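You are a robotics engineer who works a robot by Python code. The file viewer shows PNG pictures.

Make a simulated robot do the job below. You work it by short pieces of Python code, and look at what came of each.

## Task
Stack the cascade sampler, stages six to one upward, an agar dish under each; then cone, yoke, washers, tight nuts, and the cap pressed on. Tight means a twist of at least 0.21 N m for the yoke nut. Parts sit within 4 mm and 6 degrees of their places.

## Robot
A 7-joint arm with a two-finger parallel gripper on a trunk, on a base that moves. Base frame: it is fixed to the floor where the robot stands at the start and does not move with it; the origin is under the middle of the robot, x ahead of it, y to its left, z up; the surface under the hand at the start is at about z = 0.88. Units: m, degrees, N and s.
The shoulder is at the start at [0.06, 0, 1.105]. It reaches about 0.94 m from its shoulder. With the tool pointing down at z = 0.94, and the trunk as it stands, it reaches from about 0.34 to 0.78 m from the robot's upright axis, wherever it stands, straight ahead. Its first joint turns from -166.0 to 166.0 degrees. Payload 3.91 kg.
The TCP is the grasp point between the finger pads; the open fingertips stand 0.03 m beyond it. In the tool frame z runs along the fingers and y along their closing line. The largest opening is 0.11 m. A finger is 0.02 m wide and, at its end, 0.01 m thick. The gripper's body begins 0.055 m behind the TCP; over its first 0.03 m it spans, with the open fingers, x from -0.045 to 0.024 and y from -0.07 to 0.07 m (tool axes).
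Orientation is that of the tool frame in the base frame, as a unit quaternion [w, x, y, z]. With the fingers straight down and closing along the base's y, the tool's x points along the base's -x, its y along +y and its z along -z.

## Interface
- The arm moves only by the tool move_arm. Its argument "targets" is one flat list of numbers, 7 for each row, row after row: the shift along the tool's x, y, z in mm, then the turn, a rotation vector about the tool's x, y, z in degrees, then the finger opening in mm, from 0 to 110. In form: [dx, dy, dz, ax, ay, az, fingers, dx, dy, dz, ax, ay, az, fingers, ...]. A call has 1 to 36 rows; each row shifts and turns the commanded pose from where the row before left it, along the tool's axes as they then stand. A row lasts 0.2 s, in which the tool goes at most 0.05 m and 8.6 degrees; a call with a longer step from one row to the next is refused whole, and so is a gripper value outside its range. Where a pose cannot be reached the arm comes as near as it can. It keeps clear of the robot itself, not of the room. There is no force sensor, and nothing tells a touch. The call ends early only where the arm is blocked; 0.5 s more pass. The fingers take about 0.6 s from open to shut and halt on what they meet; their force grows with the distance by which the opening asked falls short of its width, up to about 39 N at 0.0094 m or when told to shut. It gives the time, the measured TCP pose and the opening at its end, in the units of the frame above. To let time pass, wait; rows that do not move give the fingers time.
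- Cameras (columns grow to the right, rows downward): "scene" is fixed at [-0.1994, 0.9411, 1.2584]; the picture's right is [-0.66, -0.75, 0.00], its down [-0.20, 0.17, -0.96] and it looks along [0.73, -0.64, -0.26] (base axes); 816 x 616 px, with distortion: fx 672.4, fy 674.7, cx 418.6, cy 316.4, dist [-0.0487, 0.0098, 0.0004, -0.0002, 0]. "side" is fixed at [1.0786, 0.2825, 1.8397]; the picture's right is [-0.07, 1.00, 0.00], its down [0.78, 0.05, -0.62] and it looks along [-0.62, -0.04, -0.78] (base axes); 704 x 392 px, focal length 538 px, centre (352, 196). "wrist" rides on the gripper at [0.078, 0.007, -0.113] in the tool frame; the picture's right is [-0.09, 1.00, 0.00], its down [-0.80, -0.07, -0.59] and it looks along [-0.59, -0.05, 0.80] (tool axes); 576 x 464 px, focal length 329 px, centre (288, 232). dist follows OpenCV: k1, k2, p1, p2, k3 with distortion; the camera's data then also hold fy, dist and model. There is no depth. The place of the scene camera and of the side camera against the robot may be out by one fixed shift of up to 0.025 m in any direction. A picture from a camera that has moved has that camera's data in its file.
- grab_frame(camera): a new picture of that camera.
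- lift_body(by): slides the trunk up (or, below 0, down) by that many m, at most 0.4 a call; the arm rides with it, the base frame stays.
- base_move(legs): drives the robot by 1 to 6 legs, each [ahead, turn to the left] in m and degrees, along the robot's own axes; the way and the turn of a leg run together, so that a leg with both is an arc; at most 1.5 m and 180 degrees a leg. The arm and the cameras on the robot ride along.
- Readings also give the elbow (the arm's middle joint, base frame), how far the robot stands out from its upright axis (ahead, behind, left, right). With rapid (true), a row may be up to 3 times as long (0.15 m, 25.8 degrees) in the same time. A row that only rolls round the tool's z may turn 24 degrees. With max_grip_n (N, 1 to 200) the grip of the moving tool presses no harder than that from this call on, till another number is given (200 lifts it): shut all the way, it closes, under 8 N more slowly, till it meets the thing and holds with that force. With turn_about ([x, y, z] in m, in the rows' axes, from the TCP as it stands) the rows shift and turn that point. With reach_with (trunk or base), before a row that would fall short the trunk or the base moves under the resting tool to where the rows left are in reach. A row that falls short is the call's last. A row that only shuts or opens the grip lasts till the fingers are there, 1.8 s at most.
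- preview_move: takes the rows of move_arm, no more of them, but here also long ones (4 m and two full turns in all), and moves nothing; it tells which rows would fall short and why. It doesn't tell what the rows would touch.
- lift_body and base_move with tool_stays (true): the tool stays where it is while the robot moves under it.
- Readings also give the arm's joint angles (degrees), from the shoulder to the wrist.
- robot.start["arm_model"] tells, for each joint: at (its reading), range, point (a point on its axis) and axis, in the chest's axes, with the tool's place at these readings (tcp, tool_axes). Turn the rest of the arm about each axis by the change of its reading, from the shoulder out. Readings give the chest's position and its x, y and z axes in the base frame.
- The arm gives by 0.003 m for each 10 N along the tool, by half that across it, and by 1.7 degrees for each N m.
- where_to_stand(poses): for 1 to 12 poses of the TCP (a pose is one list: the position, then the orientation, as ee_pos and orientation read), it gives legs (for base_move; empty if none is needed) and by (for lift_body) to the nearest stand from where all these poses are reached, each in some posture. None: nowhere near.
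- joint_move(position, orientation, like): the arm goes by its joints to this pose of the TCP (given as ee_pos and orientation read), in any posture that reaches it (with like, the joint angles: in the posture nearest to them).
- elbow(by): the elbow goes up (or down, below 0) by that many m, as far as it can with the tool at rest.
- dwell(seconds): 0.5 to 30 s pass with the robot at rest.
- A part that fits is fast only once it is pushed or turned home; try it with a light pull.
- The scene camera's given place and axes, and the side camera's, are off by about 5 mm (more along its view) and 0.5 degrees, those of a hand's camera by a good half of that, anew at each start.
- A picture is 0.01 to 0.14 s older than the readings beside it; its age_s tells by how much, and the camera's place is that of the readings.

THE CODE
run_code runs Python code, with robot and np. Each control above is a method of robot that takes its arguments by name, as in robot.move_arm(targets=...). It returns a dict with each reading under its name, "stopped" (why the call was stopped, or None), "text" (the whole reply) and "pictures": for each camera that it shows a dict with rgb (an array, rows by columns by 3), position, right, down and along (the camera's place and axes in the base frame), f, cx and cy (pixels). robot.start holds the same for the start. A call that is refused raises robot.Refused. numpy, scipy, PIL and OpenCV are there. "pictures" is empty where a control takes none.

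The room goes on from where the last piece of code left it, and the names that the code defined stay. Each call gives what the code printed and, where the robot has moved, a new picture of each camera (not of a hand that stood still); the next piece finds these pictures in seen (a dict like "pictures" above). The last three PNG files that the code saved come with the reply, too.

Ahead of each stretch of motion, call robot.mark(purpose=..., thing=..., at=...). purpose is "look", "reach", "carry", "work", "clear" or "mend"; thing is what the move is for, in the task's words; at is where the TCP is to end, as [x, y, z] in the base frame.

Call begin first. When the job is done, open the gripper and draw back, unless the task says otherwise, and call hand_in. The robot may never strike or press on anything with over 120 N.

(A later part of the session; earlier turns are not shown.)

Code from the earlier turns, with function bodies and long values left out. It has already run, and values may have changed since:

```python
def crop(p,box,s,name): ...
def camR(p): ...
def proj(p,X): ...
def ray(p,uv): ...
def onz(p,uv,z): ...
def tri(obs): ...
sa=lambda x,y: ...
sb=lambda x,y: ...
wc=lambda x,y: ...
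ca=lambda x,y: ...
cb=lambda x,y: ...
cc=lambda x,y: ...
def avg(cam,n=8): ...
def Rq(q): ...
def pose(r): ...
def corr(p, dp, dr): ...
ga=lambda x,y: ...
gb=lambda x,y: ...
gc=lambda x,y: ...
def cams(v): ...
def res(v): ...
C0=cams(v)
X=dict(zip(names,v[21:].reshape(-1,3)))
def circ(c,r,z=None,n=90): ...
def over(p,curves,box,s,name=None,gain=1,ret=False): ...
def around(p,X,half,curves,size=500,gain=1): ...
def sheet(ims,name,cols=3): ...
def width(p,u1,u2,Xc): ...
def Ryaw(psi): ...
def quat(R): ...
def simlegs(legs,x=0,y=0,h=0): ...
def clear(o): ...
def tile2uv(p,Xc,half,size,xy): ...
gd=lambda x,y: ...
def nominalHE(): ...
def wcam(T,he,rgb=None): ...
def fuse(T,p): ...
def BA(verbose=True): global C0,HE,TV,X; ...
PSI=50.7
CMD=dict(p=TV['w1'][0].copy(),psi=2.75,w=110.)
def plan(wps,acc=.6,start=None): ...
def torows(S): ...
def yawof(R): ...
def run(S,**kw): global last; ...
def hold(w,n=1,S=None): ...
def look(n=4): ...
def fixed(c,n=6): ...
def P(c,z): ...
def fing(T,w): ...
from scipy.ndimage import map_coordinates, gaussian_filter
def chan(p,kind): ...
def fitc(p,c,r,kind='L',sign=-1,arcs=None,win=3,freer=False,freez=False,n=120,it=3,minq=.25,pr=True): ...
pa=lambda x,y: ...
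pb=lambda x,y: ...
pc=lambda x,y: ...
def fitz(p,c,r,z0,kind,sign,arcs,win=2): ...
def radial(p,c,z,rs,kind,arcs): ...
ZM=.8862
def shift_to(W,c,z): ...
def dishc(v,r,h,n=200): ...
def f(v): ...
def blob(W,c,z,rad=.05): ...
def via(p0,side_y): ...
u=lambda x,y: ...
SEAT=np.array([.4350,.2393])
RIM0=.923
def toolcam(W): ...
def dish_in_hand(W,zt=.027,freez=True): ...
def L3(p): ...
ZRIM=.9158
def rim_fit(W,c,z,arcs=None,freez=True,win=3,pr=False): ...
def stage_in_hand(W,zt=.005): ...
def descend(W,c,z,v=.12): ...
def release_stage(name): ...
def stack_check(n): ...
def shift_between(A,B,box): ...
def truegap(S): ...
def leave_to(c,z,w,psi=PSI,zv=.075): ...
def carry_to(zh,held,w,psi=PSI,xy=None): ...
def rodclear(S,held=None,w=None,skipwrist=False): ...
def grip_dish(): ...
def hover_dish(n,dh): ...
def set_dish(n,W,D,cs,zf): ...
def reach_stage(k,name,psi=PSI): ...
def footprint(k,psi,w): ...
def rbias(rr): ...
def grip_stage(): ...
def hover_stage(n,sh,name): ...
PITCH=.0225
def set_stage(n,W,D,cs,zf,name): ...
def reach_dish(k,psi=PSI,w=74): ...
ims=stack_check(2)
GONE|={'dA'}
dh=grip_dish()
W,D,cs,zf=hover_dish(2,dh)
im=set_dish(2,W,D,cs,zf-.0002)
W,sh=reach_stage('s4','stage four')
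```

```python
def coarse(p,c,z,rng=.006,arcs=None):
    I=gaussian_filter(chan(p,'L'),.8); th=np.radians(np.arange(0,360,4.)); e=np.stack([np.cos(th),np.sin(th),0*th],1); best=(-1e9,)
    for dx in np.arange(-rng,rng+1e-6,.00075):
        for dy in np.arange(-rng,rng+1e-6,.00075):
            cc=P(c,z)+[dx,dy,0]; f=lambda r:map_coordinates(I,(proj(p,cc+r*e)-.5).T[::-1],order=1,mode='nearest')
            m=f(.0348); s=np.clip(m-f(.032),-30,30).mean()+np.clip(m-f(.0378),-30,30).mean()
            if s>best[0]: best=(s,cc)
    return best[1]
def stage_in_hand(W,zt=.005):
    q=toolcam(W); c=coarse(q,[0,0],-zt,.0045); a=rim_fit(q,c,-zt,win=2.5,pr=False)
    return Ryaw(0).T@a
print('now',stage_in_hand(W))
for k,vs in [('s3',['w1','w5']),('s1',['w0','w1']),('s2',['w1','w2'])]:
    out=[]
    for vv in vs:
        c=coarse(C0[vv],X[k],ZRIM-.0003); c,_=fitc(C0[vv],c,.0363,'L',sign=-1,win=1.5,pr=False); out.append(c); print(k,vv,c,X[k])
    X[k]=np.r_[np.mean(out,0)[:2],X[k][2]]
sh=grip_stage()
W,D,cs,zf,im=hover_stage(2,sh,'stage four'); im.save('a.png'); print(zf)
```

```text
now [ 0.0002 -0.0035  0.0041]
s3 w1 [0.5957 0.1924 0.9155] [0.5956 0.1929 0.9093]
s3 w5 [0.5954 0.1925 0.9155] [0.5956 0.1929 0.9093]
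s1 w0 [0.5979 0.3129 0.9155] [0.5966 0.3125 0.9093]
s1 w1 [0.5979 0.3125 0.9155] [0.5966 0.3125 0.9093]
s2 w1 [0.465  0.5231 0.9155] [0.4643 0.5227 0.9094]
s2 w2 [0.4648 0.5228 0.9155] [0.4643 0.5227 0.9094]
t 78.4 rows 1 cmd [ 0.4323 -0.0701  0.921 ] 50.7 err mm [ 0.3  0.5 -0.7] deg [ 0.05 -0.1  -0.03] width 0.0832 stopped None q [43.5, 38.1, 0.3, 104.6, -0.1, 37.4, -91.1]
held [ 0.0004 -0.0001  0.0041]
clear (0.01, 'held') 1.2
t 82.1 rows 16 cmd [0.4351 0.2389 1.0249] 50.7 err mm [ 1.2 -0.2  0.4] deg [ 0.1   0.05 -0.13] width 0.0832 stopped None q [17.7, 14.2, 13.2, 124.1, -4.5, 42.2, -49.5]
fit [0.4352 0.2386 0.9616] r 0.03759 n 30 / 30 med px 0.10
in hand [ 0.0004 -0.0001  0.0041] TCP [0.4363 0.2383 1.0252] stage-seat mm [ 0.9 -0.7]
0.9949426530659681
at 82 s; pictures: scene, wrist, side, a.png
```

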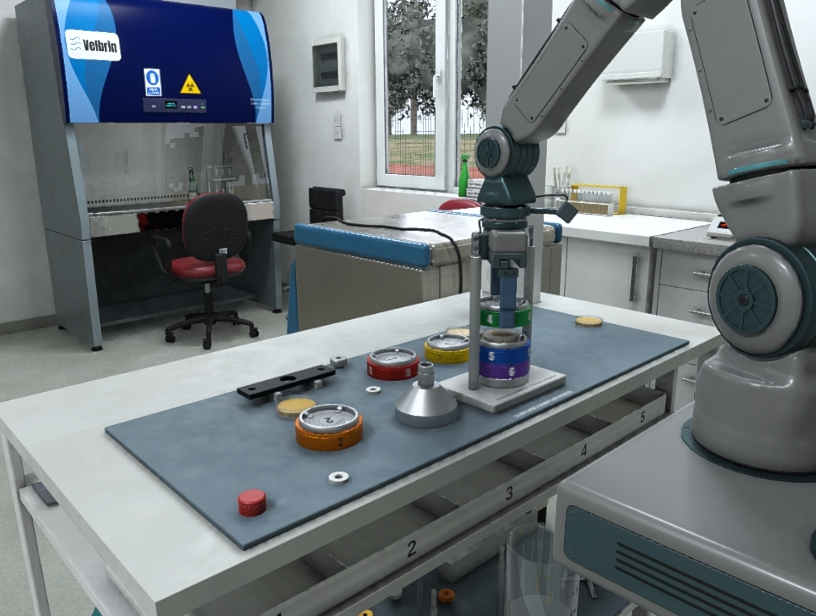

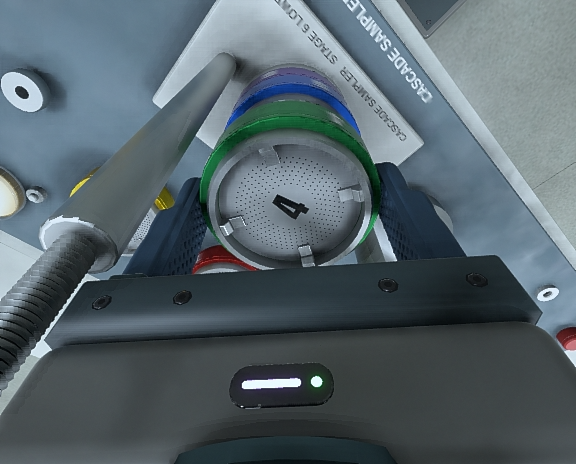

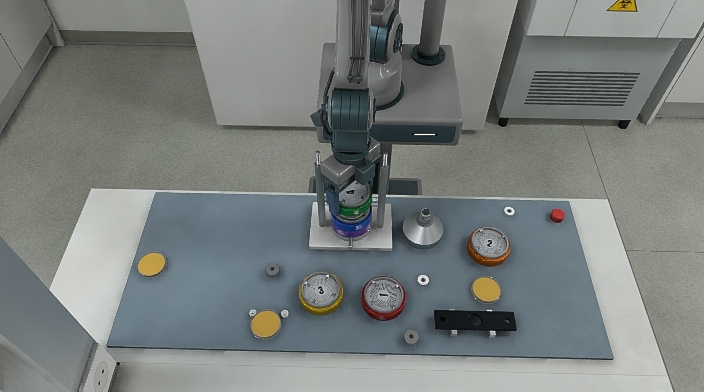

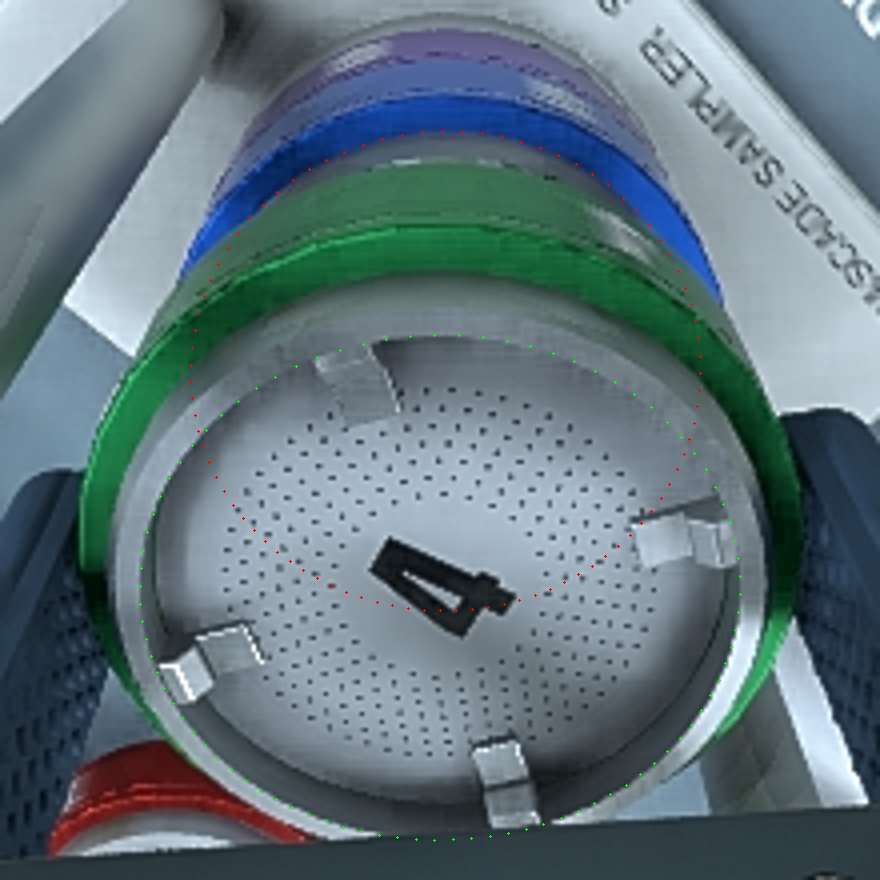

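```python
zr=set_stage(2,W,D,cs,zf+.0003,'stage four'); GONE|={'s4'}
W,dh=reach_dish('dC')
def stack_check(n):
    Sc=fixed('scene'); Sd=fixed('side'); z=RIM0+PITCH*n
    b,_=fitc(Sc,P(SEAT,z),.0334,'L',sign=1,win=1.5,arcs=[(280,20)],pr=False)
    d=b-Sc['position']; t=((SEAT-Sc['position'][:2])@d[:2])/(d[:2]@d[:2]); b=Sc['position']+t*d
    print('rim by scene',b,'expected',z)
    return [around(Sc,P(SEAT,z-.03),.08,[circ(SEAT,.0363,z)],size=700),around(Sd,P(SEAT,z-.02),.08,[circ(SEAT,.0363,z)],size=700)]
sheet(stack_check(3),'a.png',2)
```

```text
t 83.3 rows 4 cmd [0.4346 0.2393 0.995 ] 50.7 err mm [-0.1  0.2 -0.9] deg [ 0.1   0.05 -0.03] width 0.0832 stopped None q [18.7, 17.6, 14.6, 126.0, -7.1, 37.1, -47.0]
seated: in hand [ 0.0004 -0.0001  0.0041] dz -0.0008578586442073988
t 83.8 rows 1 cmd [0.4346 0.2393 0.995 ] 50.7 err mm [ 0.   0.2 -1.1] deg [ 0.1   0.05 -0.03] width 0.0962 stopped None q [18.7, 17.7, 14.6, 126.0, -7.0, 37.1, -47.1]
after release [0.0004 0.0001 0.0046] rim z by command 0.9904767384797433 by reading 0.9893787955408004
clear (0.0126, 'front') 1.18
t 87.8 rows 18 cmd [ 0.5534 -0.1531  0.9233] 50.7 err mm [ 0.8  0.6 -0.3] deg [ 0.26 -0.01  0.23] width 0.0749 stopped None q [43.6, 56.6, 3.3, 65.8, -3.0, 57.9, -88.3]
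dish in tool [ 0.     -0.0004  0.0265] [-0.0002 -0.0004  0.027 ]
rim by scene [0.4355 0.2397 0.9888] expected 0.9905
at 88 s; pictures: scene, wrist, side, a.png
```

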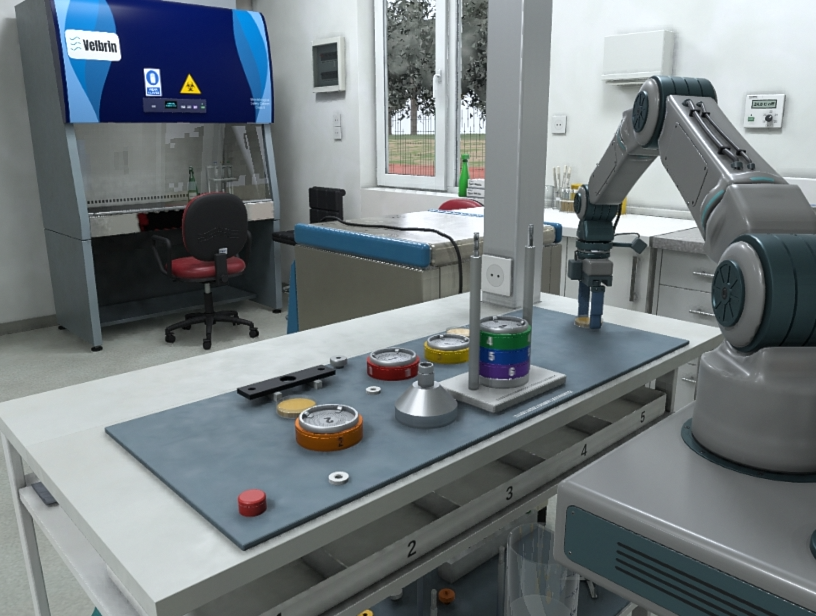

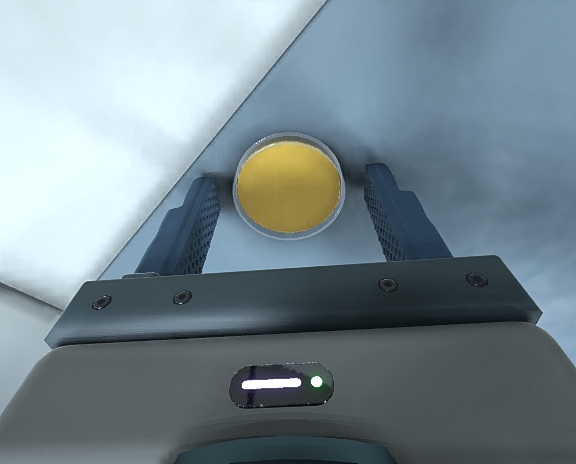

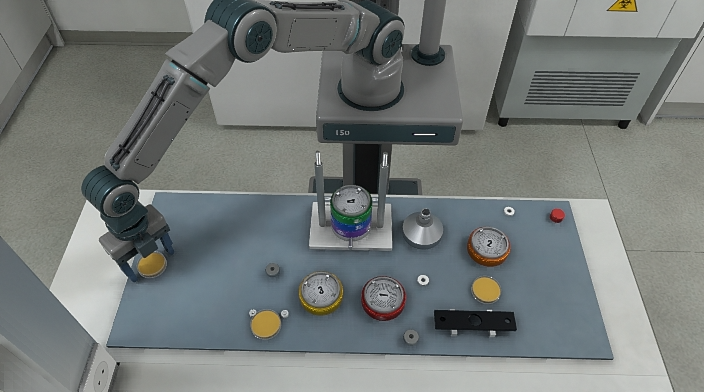

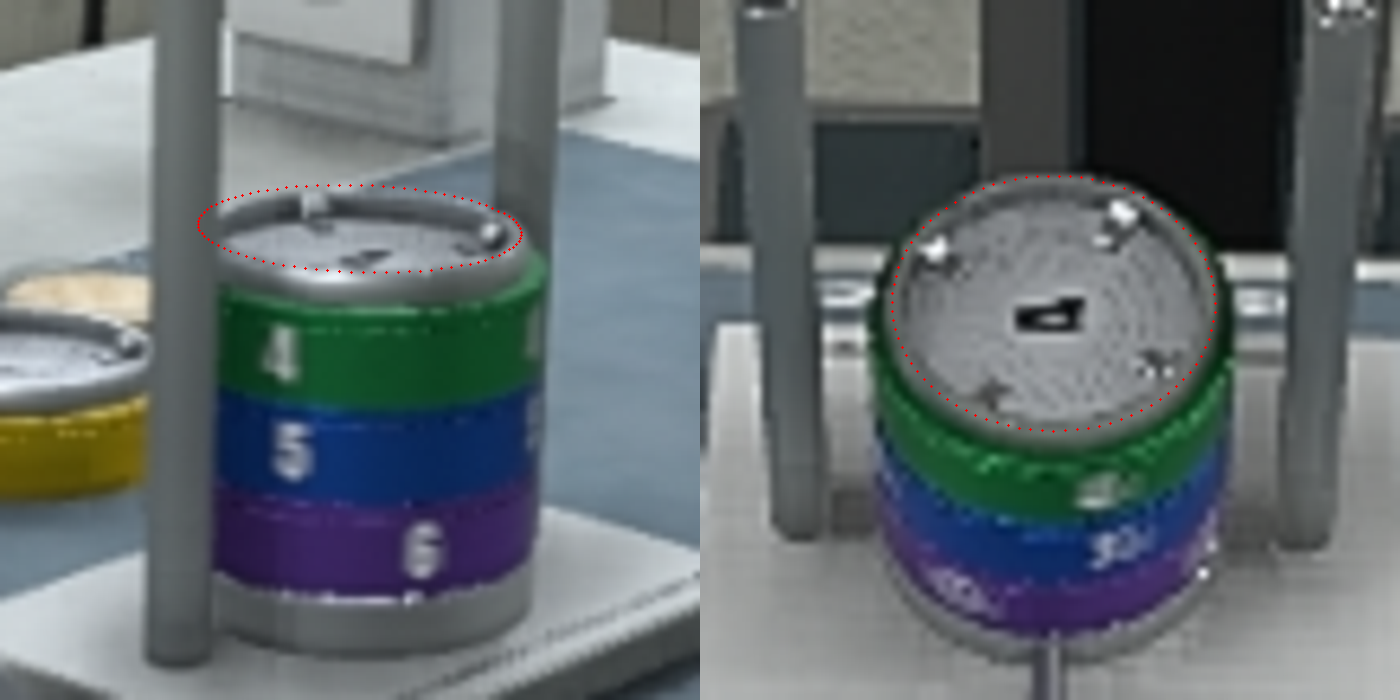

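```python
PITCH=.022; RIMS=[RIM0,.9455,.9677,.9896,1.0116,1.0336,1.0556]; GONE|={'dC'}
dh=grip_dish()
W,D,cs,zf=hover_dish(3,dh); print(zf)
```

```text
t 89.7 rows 1 cmd [ 0.5534 -0.1531  0.9233] 50.7 err mm [ 1.3  0.2 -0.3] deg [0.21 0.1  0.12] width 0.0553 stopped None q [43.6, 56.7, 3.3, 65.6, -3.0, 58.0, -88.4]
held [-0.0004  0.0003  0.027 ] [-0.      0.0002  0.0263]
clear (0.0132, 'body') 1.19
t 93.6 rows 17 cmd [0.4349 0.238  1.0373] 50.7 err mm [ 0.1  0.2 -1.7] deg [0.   0.   0.12] width 0.0553 stopped None q [18.1, 12.9, 13.6, 123.8, -4.3, 43.7, -49.8]
fit [0.4333 0.2384 0.9896] r 0.03340 n 57 / 67 med px 0.20
fit [0.4335 0.2386 0.9884] r 0.03340 n 57 / 67 med px 0.10
fit [0.4334 0.2384 0.9896] r 0.03630 n 47 / 67 med px 0.18
in hand [-0.0005 -0.0002  0.027 ] [-0.0005 -0.0002  0.027 ] TCP [0.4346 0.2386 1.0349] dish-seat mm [1.7 0.5]
1.0213
at 94 s; pictures: scene, wrist, side, a.png
```

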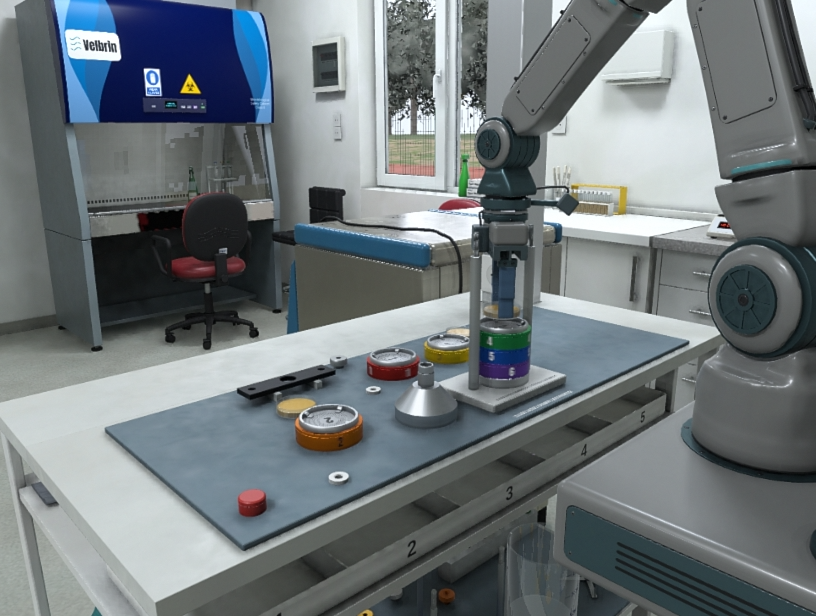

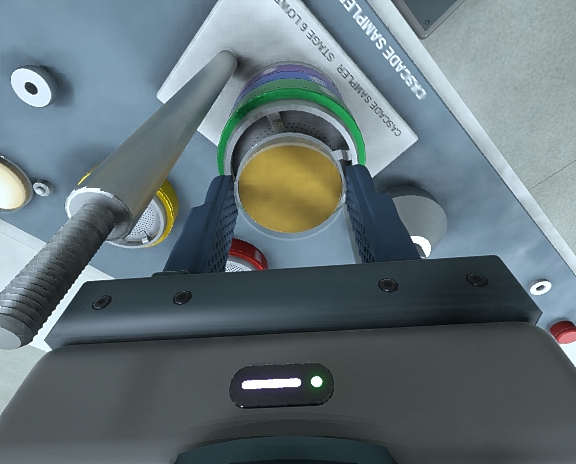

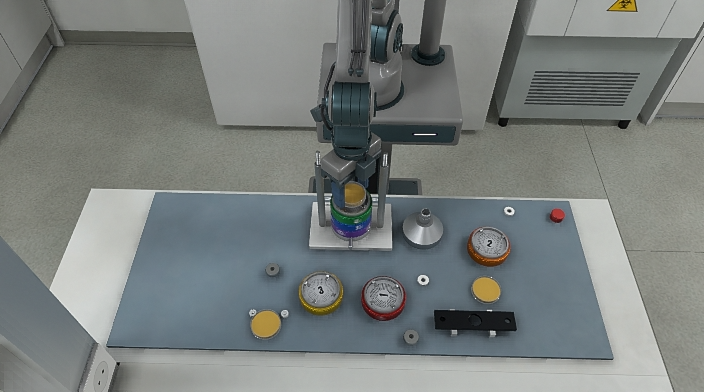

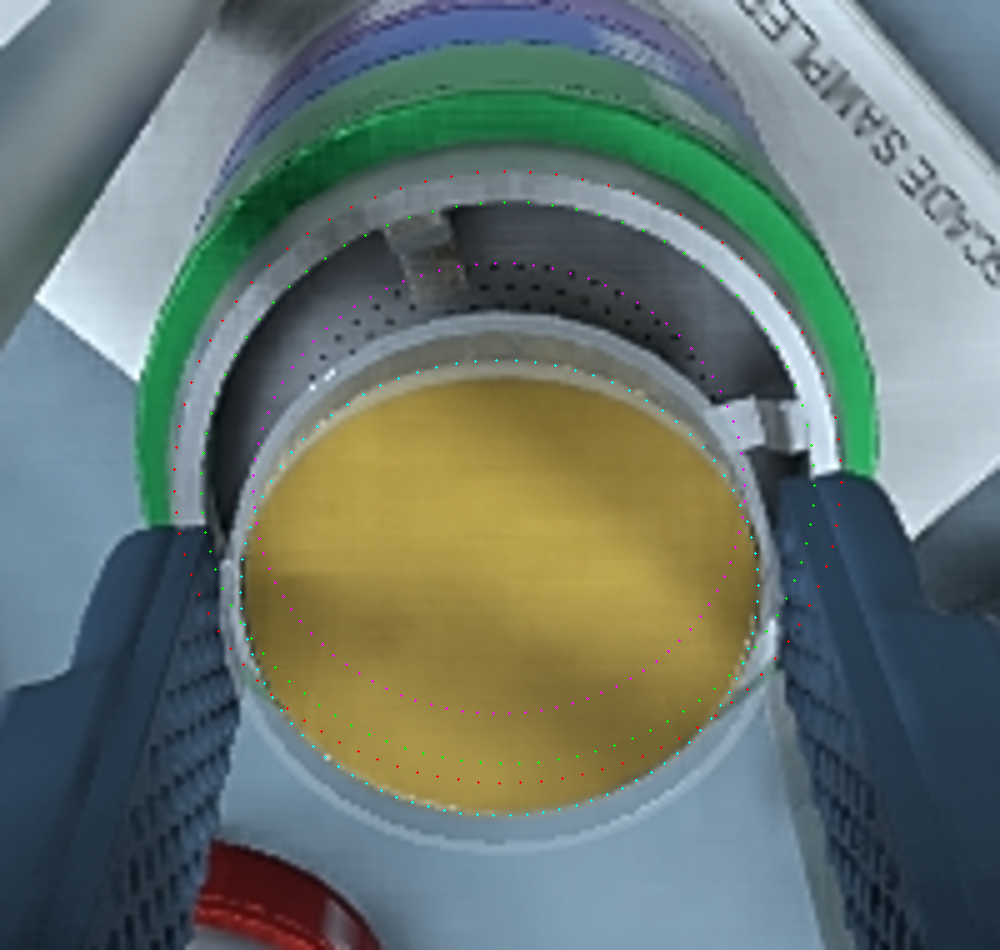

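```python
im=set_dish(3,W,cs+(D-cs)*1.3,cs,zf)
W,sh=reach_stage('s3','stage three')
sheet([im,over(W,[circ(W['T'][0]+W['T'][1]@sh,.0334)],(160,80,420,300),3,ret=True)],'a.png',2)
```

```text
t 94.5 rows 3 cmd [0.4338 0.2377 1.0215] 50.7 err mm [1.3 1.  0.7] deg [0.   0.   0.12] width 0.0553 stopped None q [17.8, 14.3, 13.4, 124.8, -4.9, 41.3, -49.3]
dish-seat mm [ 0.  -0.1] dz 0.0002508374565393101
t 95.1 rows 1 cmd [0.4338 0.2377 1.0215] 50.7 err mm [1.5 0.8 0.7] deg [0.   0.   0.12] width 0.0685 stopped None q [17.8, 14.3, 13.4, 124.8, -4.9, 41.3, -49.3]
after release, dish in tool [-0.0001 -0.0001  0.027 ]
clear (0.0123, 'body') 1.18
t 98.1 rows 13 cmd [0.595  0.1919 0.921 ] 50.7 err mm [ 0.5 -0.5 -1.6] deg [0.05 0.15 0.12] width 0.104 stopped None q [17.6, 43.8, 11.2, 94.1, -11.2, 43.3, -49.4]
stage in tool [-0.0002  0.0005  0.0038]
at 98 s; pictures: scene, wrist, side, a.png
```

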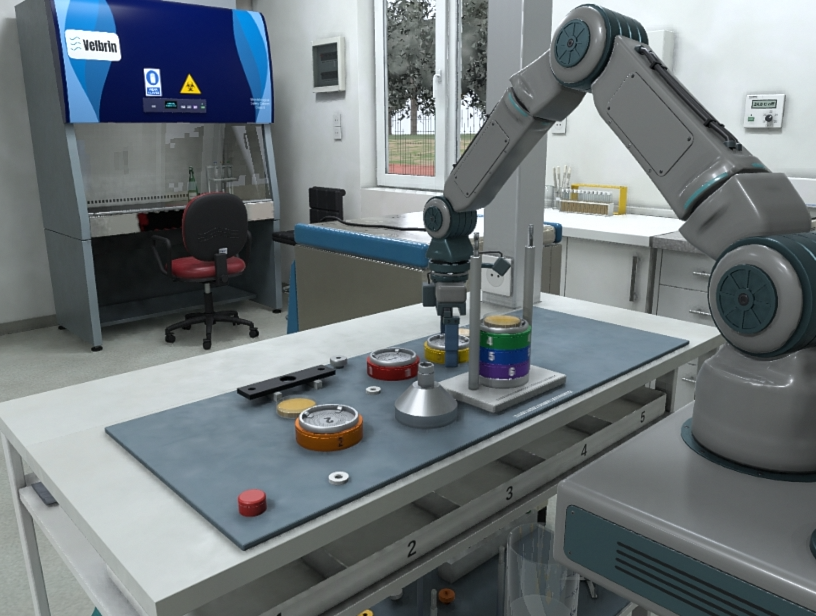

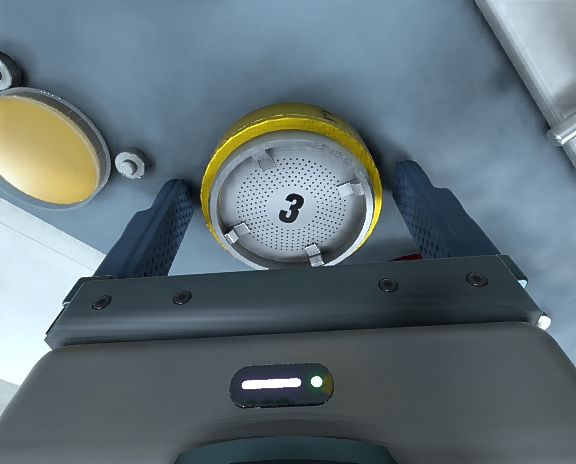

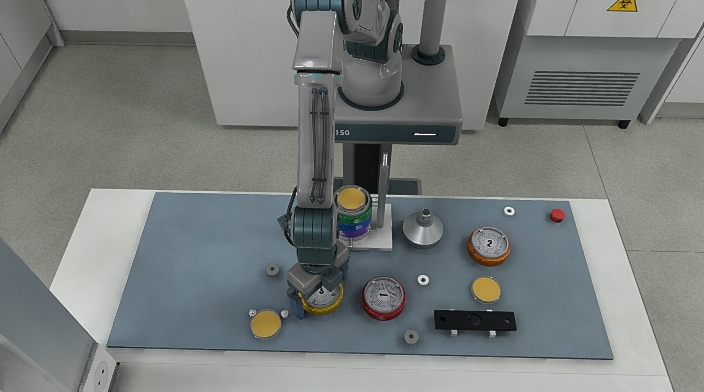

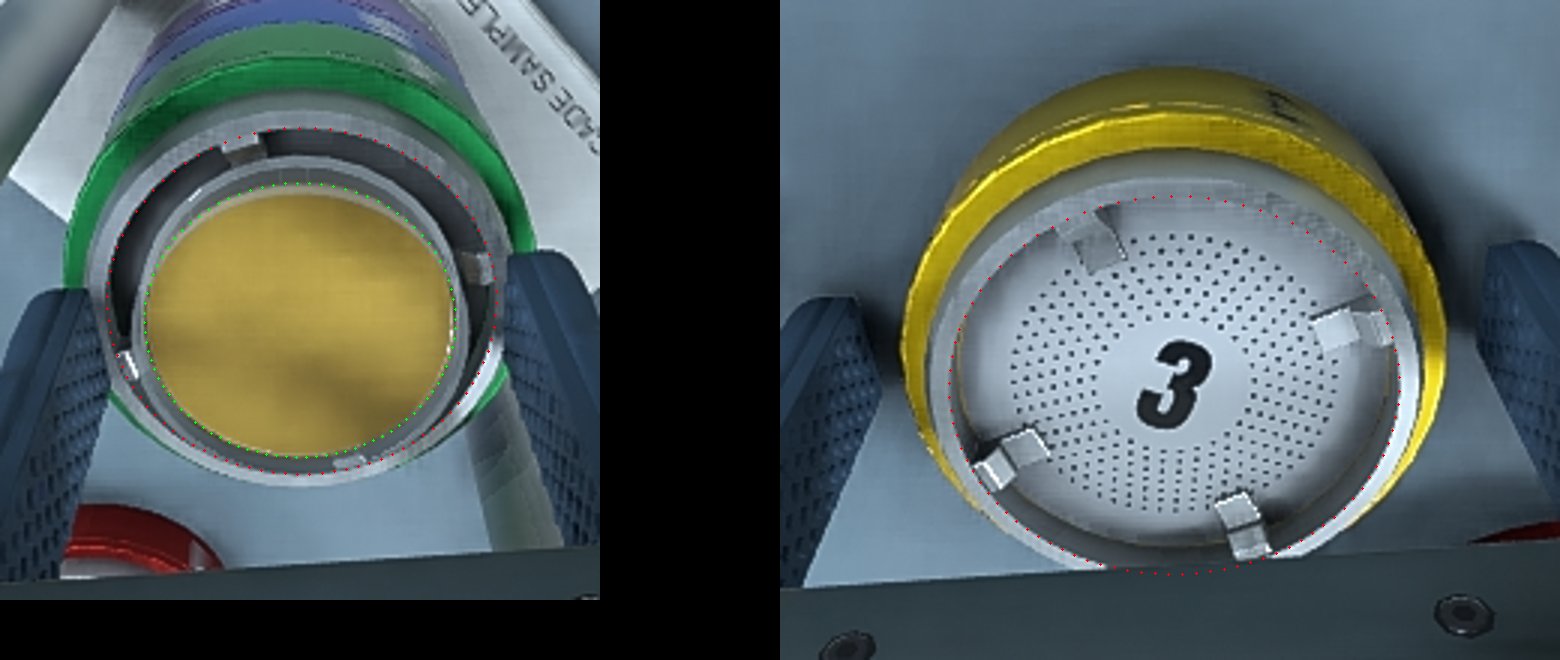

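```python
Ws3=W
sh=grip_stage()
W,D,cs,zf,im=hover_stage(3,sh,'stage three'); im.save('a.png'); print(zf)
crop(Ws3,(0,40,170,220),5,'b.png')
for psi in (50.7,70,80,85,92,100,10,0): print(psi,footprint('dD',psi,.072))
```

```text
t 99.3 rows 1 cmd [0.595  0.1919 0.921 ] 50.7 err mm [ 0.4 -0.5 -1.2] deg [-0.05  0.1   0.12] width 0.0834 stopped None q [17.6, 43.7, 11.2, 94.1, -11.2, 43.3, -49.3]
held [-0.0005  0.      0.004 ]
clear (0.0103, 'held') 1.19
t 102.3 rows 13 cmd [0.4346 0.2381 1.0456] 50.7 err mm [ 1.9  0.7 -0.5] deg [0.05 0.15 0.12] width 0.0834 stopped None q [19.2, 12.0, 14.8, 123.2, -4.2, 45.4, -49.8]
fit [0.4343 0.2389 0.9814] r 0.03759 n 29 / 30 med px 0.09
in hand [-0.0004  0.      0.0039] TCP [0.4347 0.2382 1.0444] stage-seat mm [ 0.7 -0.3]
1.0155499068785245
50.7 [(-0.0044, 'n2'), (0.0279, 's3')]
70 [(0.0044, 'n2'), (0.0284, 'n1')]
80 [(0.0109, 'n2'), (0.0226, 'n1')]
85 [(0.0142, 'n2'), (0.0196, 'n1')]
92 [(0.0153, 'n1'), (0.0186, 'n2')]
100 [(0.0103, 'n1'), (0.0236, 'n2')]
10 [(0.0015, 'n2'), (0.0134, 'n1')]
0 [(0.0071, 'n1'), (0.008, 'n2')]
at 102 s; pictures: scene, wrist, side, a.png, b.png
```

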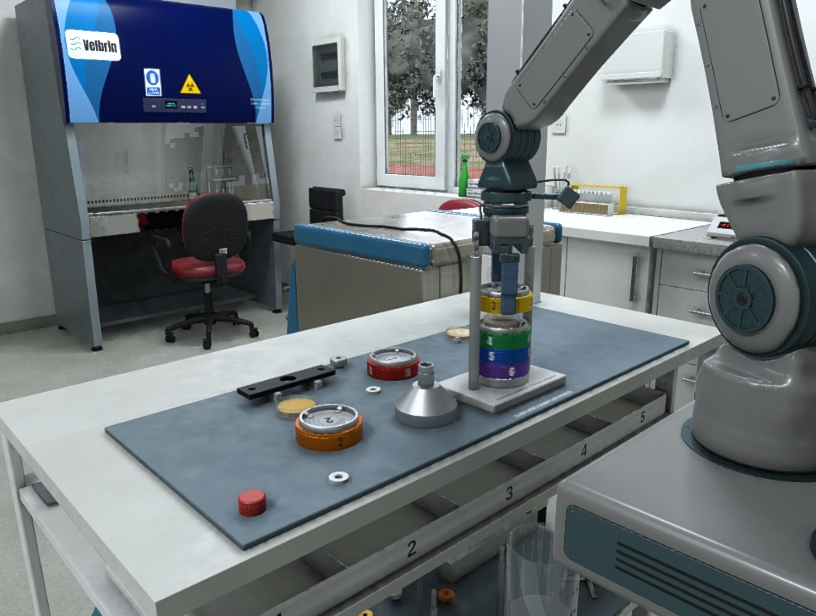

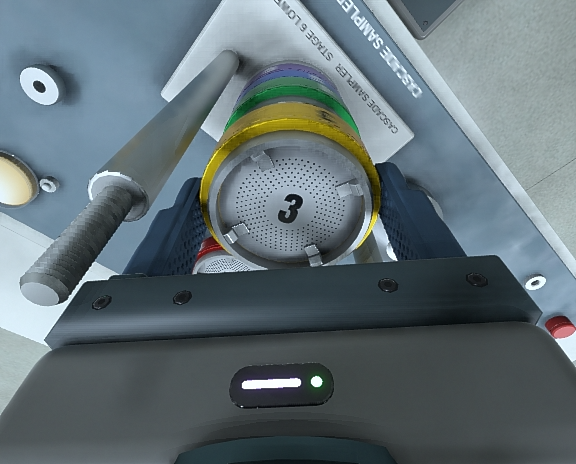

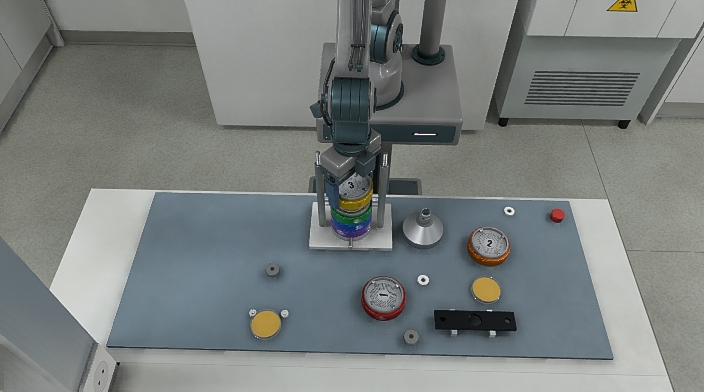

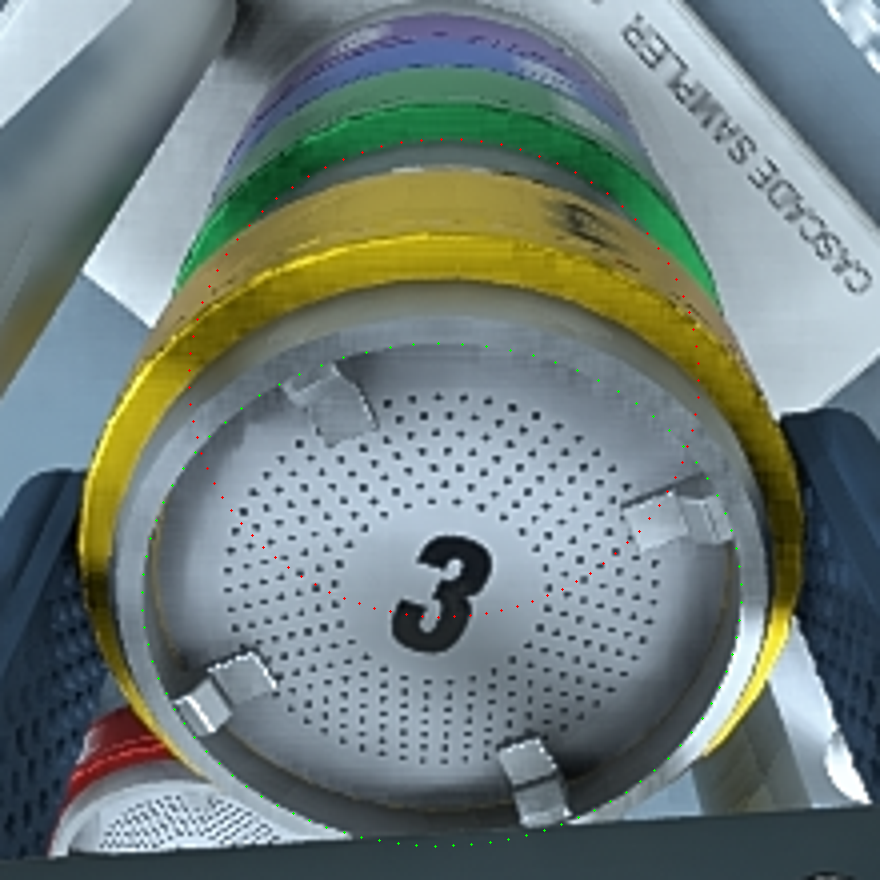

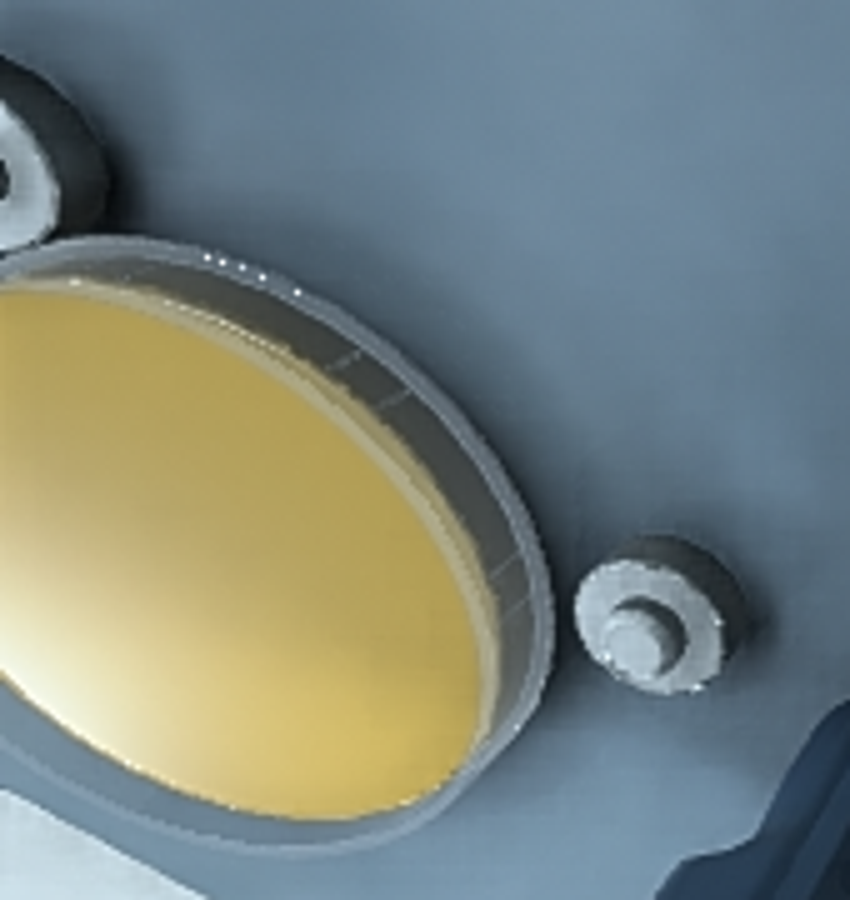

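```python
zr=set_stage(3,W,D,cs,zf+.0002,'stage three'); GONE|={'s3'}
W,dh=reach_dish('dD',psi=85,w=72)
sheet(stack_check(4),'a.png',2)
```

```text
t 103.4 rows 4 cmd [0.4342 0.2383 1.0155] 50.7 err mm [ 0.2  0.2 -0.3] deg [0.05 0.15 0.12] width 0.0834 stopped None q [18.6, 15.1, 14.3, 125.0, -5.6, 40.5, -48.5]
seated: in hand [-0.0005  0.      0.004 ] dz -0.0005584896399335459
t 104.0 rows 1 cmd [0.4342 0.2383 1.0155] 50.7 err mm [ 0.2  0.2 -0.4] deg [-0.05  0.1   0.12] width 0.0967 stopped None q [18.5, 15.1, 14.3, 125.0, -5.7, 40.5, -48.5]
after release [-0.0004  0.      0.0038] rim z by command 1.0117368559188782 by reading 1.0110599319957416
clear (0.0129, 'front') 1.18
t 107.5 rows 15 cmd [0.6636 0.0961 0.9233] 85.0 err mm [ 0.4  0.2 -1.6] deg [-0.32  0.01 -0.11] width 0.0723 stopped None q [26.1, 54.9, 15.8, 71.1, -15.9, 56.0, -90.0]
dish in tool [ 0.0008 -0.      0.0273] [ 0.001 -0.     0.027]
rim by scene [0.4355 0.2398 1.0115] expected 1.0110000000000001
at 107 s; pictures: scene, wrist, side, a.png
```

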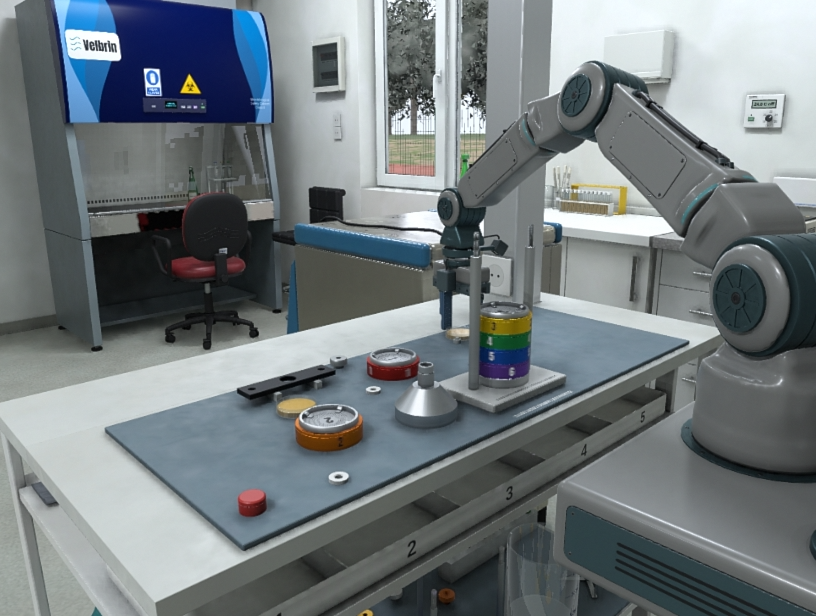

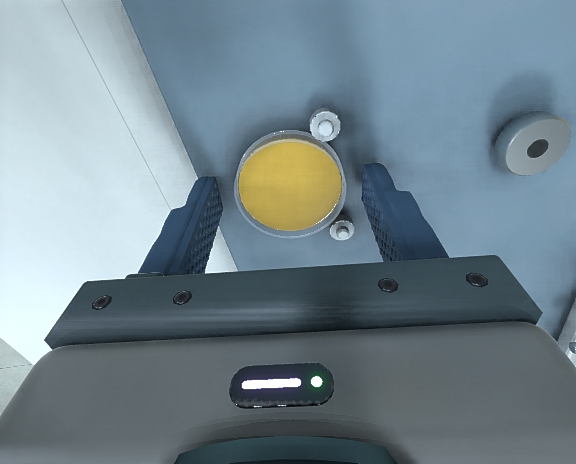

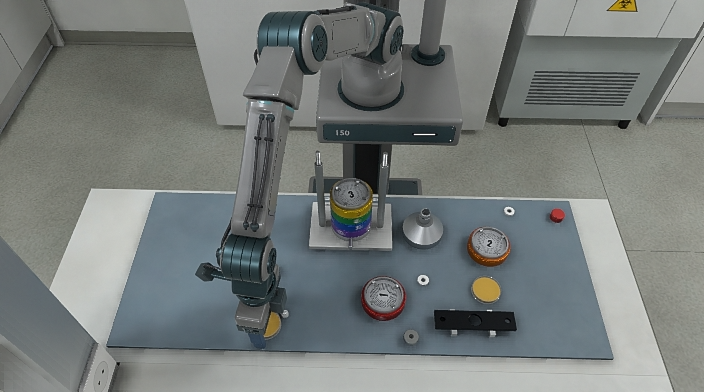

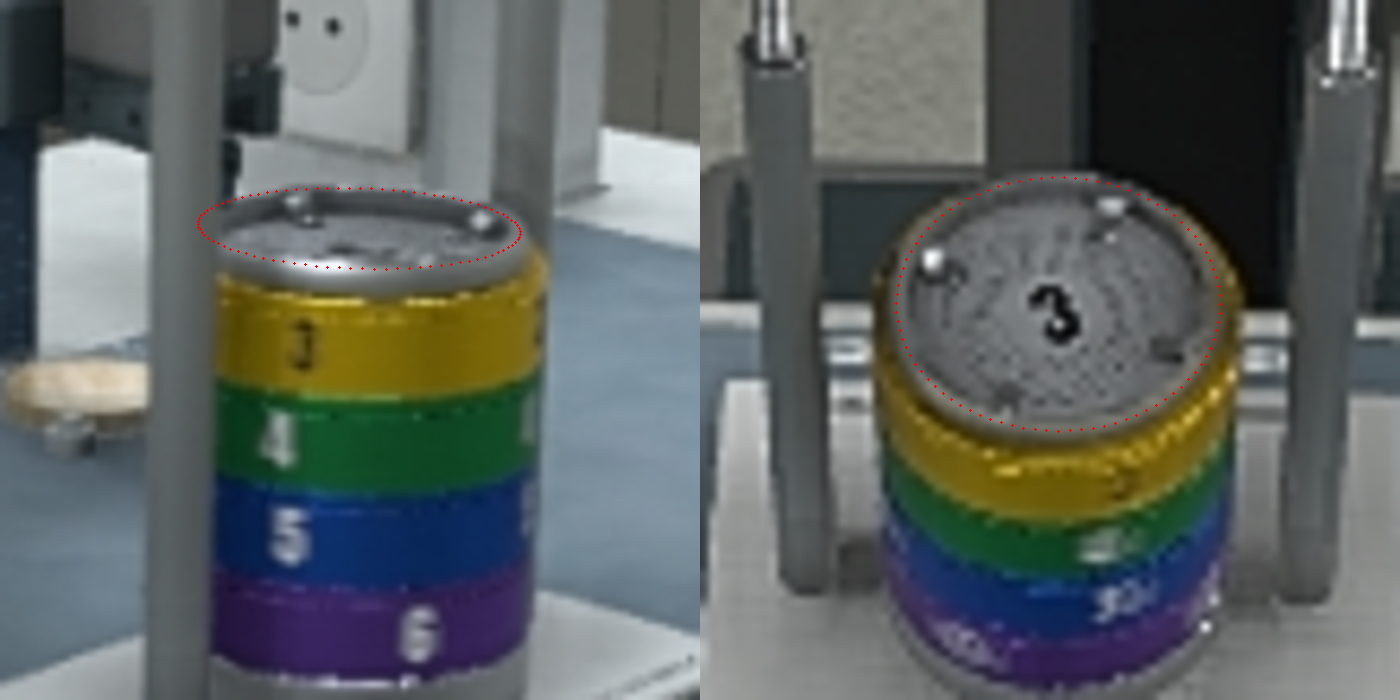

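```python
WdD=W; GONE|={'dD'}
dh=grip_dish()
W,D,cs,zf=hover_dish(4,dh); print(zf)
```

```text
t 109.3 rows 1 cmd [0.6636 0.0961 0.9233] 85.0 err mm [ 1.6  0.3 -0.9] deg [-0.32  0.01 -0.11] width 0.0552 stopped None q [26.1, 55.1, 15.8, 70.8, -15.9, 56.2, -90.1]
held [ 0.0007 -0.0001  0.027 ] [ 0.0009 -0.0001  0.0265]
clear (0.0159, 'body') 1.19
t 112.5 rows 14 cmd [0.4353 0.2391 1.0593] 50.7 err mm [ 1.3  0.5 -2.1] deg [ 0.01  0.26 -0.03] width 0.0552 stopped None q [19.5, 10.9, 15.2, 121.8, -3.9, 48.1, -50.0]
fit [0.435  0.2396 1.0116] r 0.03340 n 53 / 67 med px 0.11
fit [0.4352 0.2397 1.0106] r 0.03340 n 54 / 67 med px 0.10
fit [0.4351 0.2397 1.0116] r 0.03630 n 48 / 67 med px 0.11
in hand [ 0.0006 -0.0002  0.027 ] [ 0.0007 -0.0002  0.0267] TCP [0.4365 0.2398 1.0576] dish-seat mm [ 1.1 -0.4]
1.0433000000000001
at 113 s; pictures: scene, wrist, side, a.png
```

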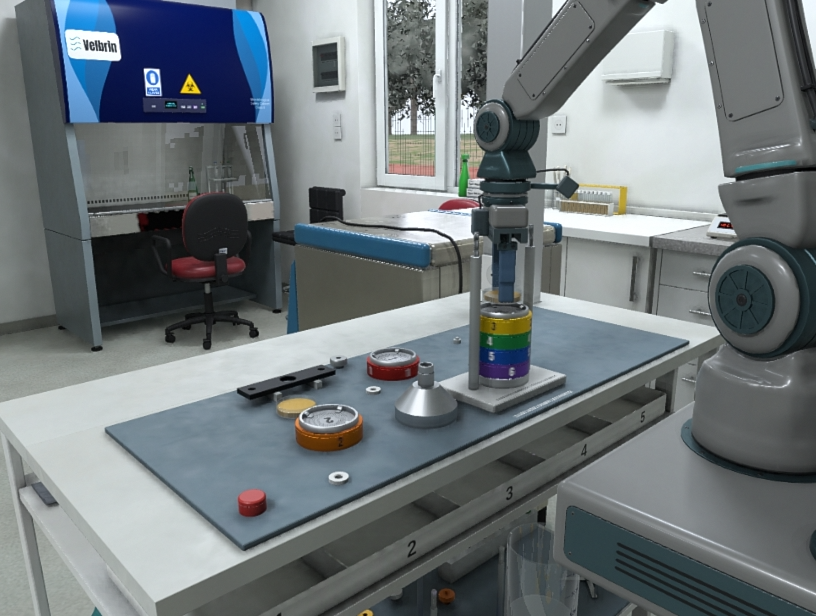

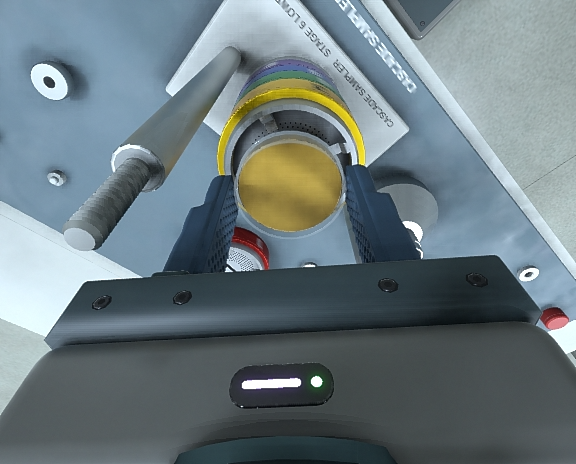

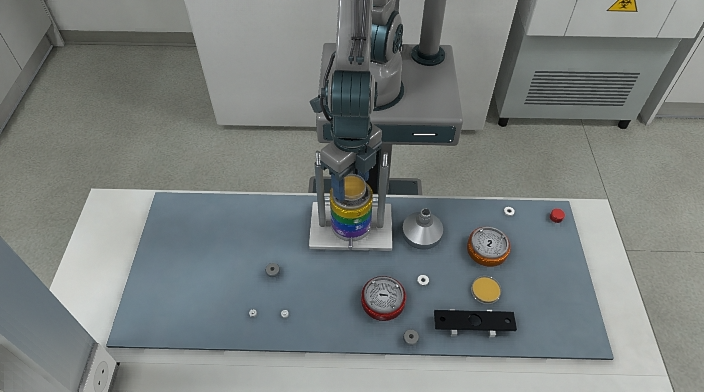

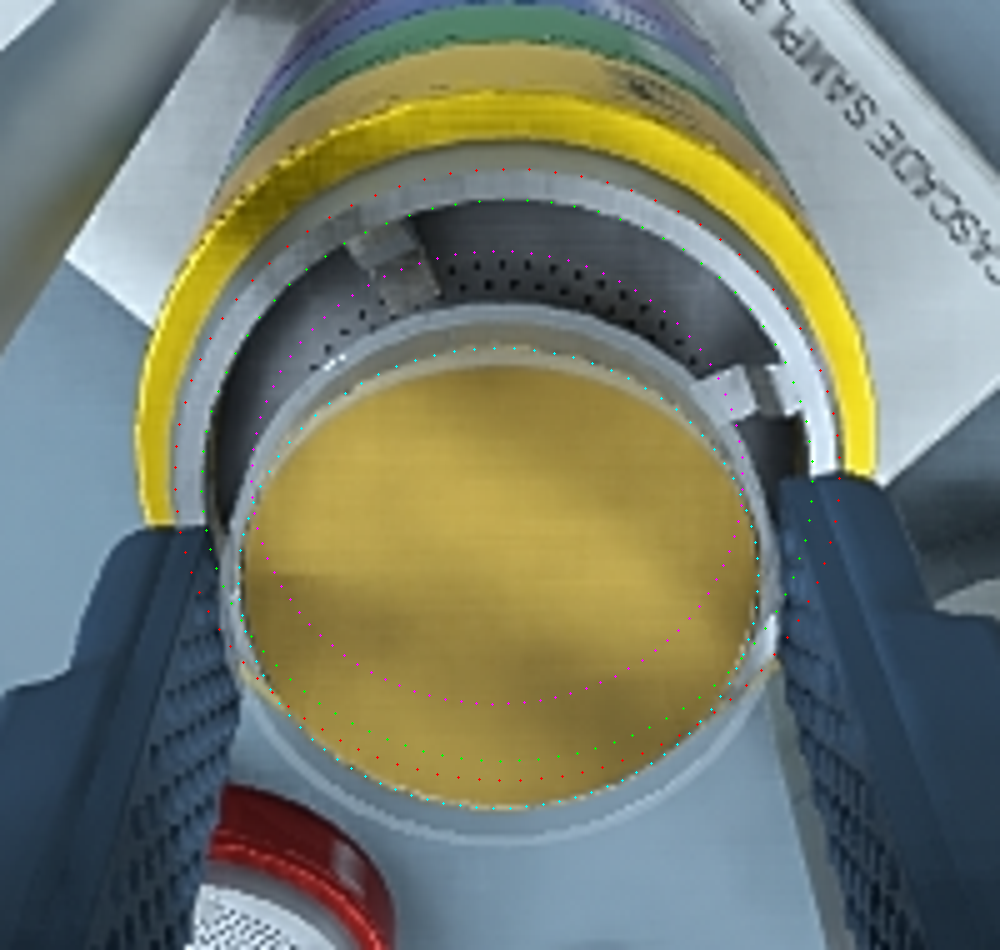

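```python
im=set_dish(4,W,cs+(D-cs)*1.2,cs,zf)
W,sh=reach_stage('s2','stage two')
sheet([im,over(W,[circ(W['T'][0]+W['T'][1]@sh,.0334)],(160,80,420,300),3,ret=True)],'a.png',2)
```

```text
t 113.6 rows 3 cmd [0.4346 0.2393 1.0435] 50.7 err mm [-0.5  0.5 -0.7] deg [0.01 0.26 0.12] width 0.0552 stopped None q [19.2, 12.1, 15.1, 123.3, -4.5, 45.4, -49.3]
dish-seat mm [-1.1  0.5] dz -0.0007893551368360896
t 114.1 rows 1 cmd [0.4346 0.2393 1.0435] 50.7 err mm [-0.6  0.6 -0.6] deg [-0.1   0.21  0.12] width 0.0683 stopped None q [19.2, 12.0, 15.1, 123.3, -4.5, 45.3, -49.3]
after release, dish in tool [-0.0002 -0.0015  0.027 ]
clear (0.0142, 'body') 1.18
t 117.7 rows 15 cmd [0.4644 0.5225 0.921 ] 50.7 err mm [-0.2 -1.   0.4] deg [-0.15  0.05 -0.03] width 0.1041 stopped None q [-13.4, 38.7, 21.0, 107.3, -21.5, 38.1, -0.6]
stage in tool [-0.0001  0.0001  0.0047]
at 118 s; pictures: scene, wrist, side, a.png
```

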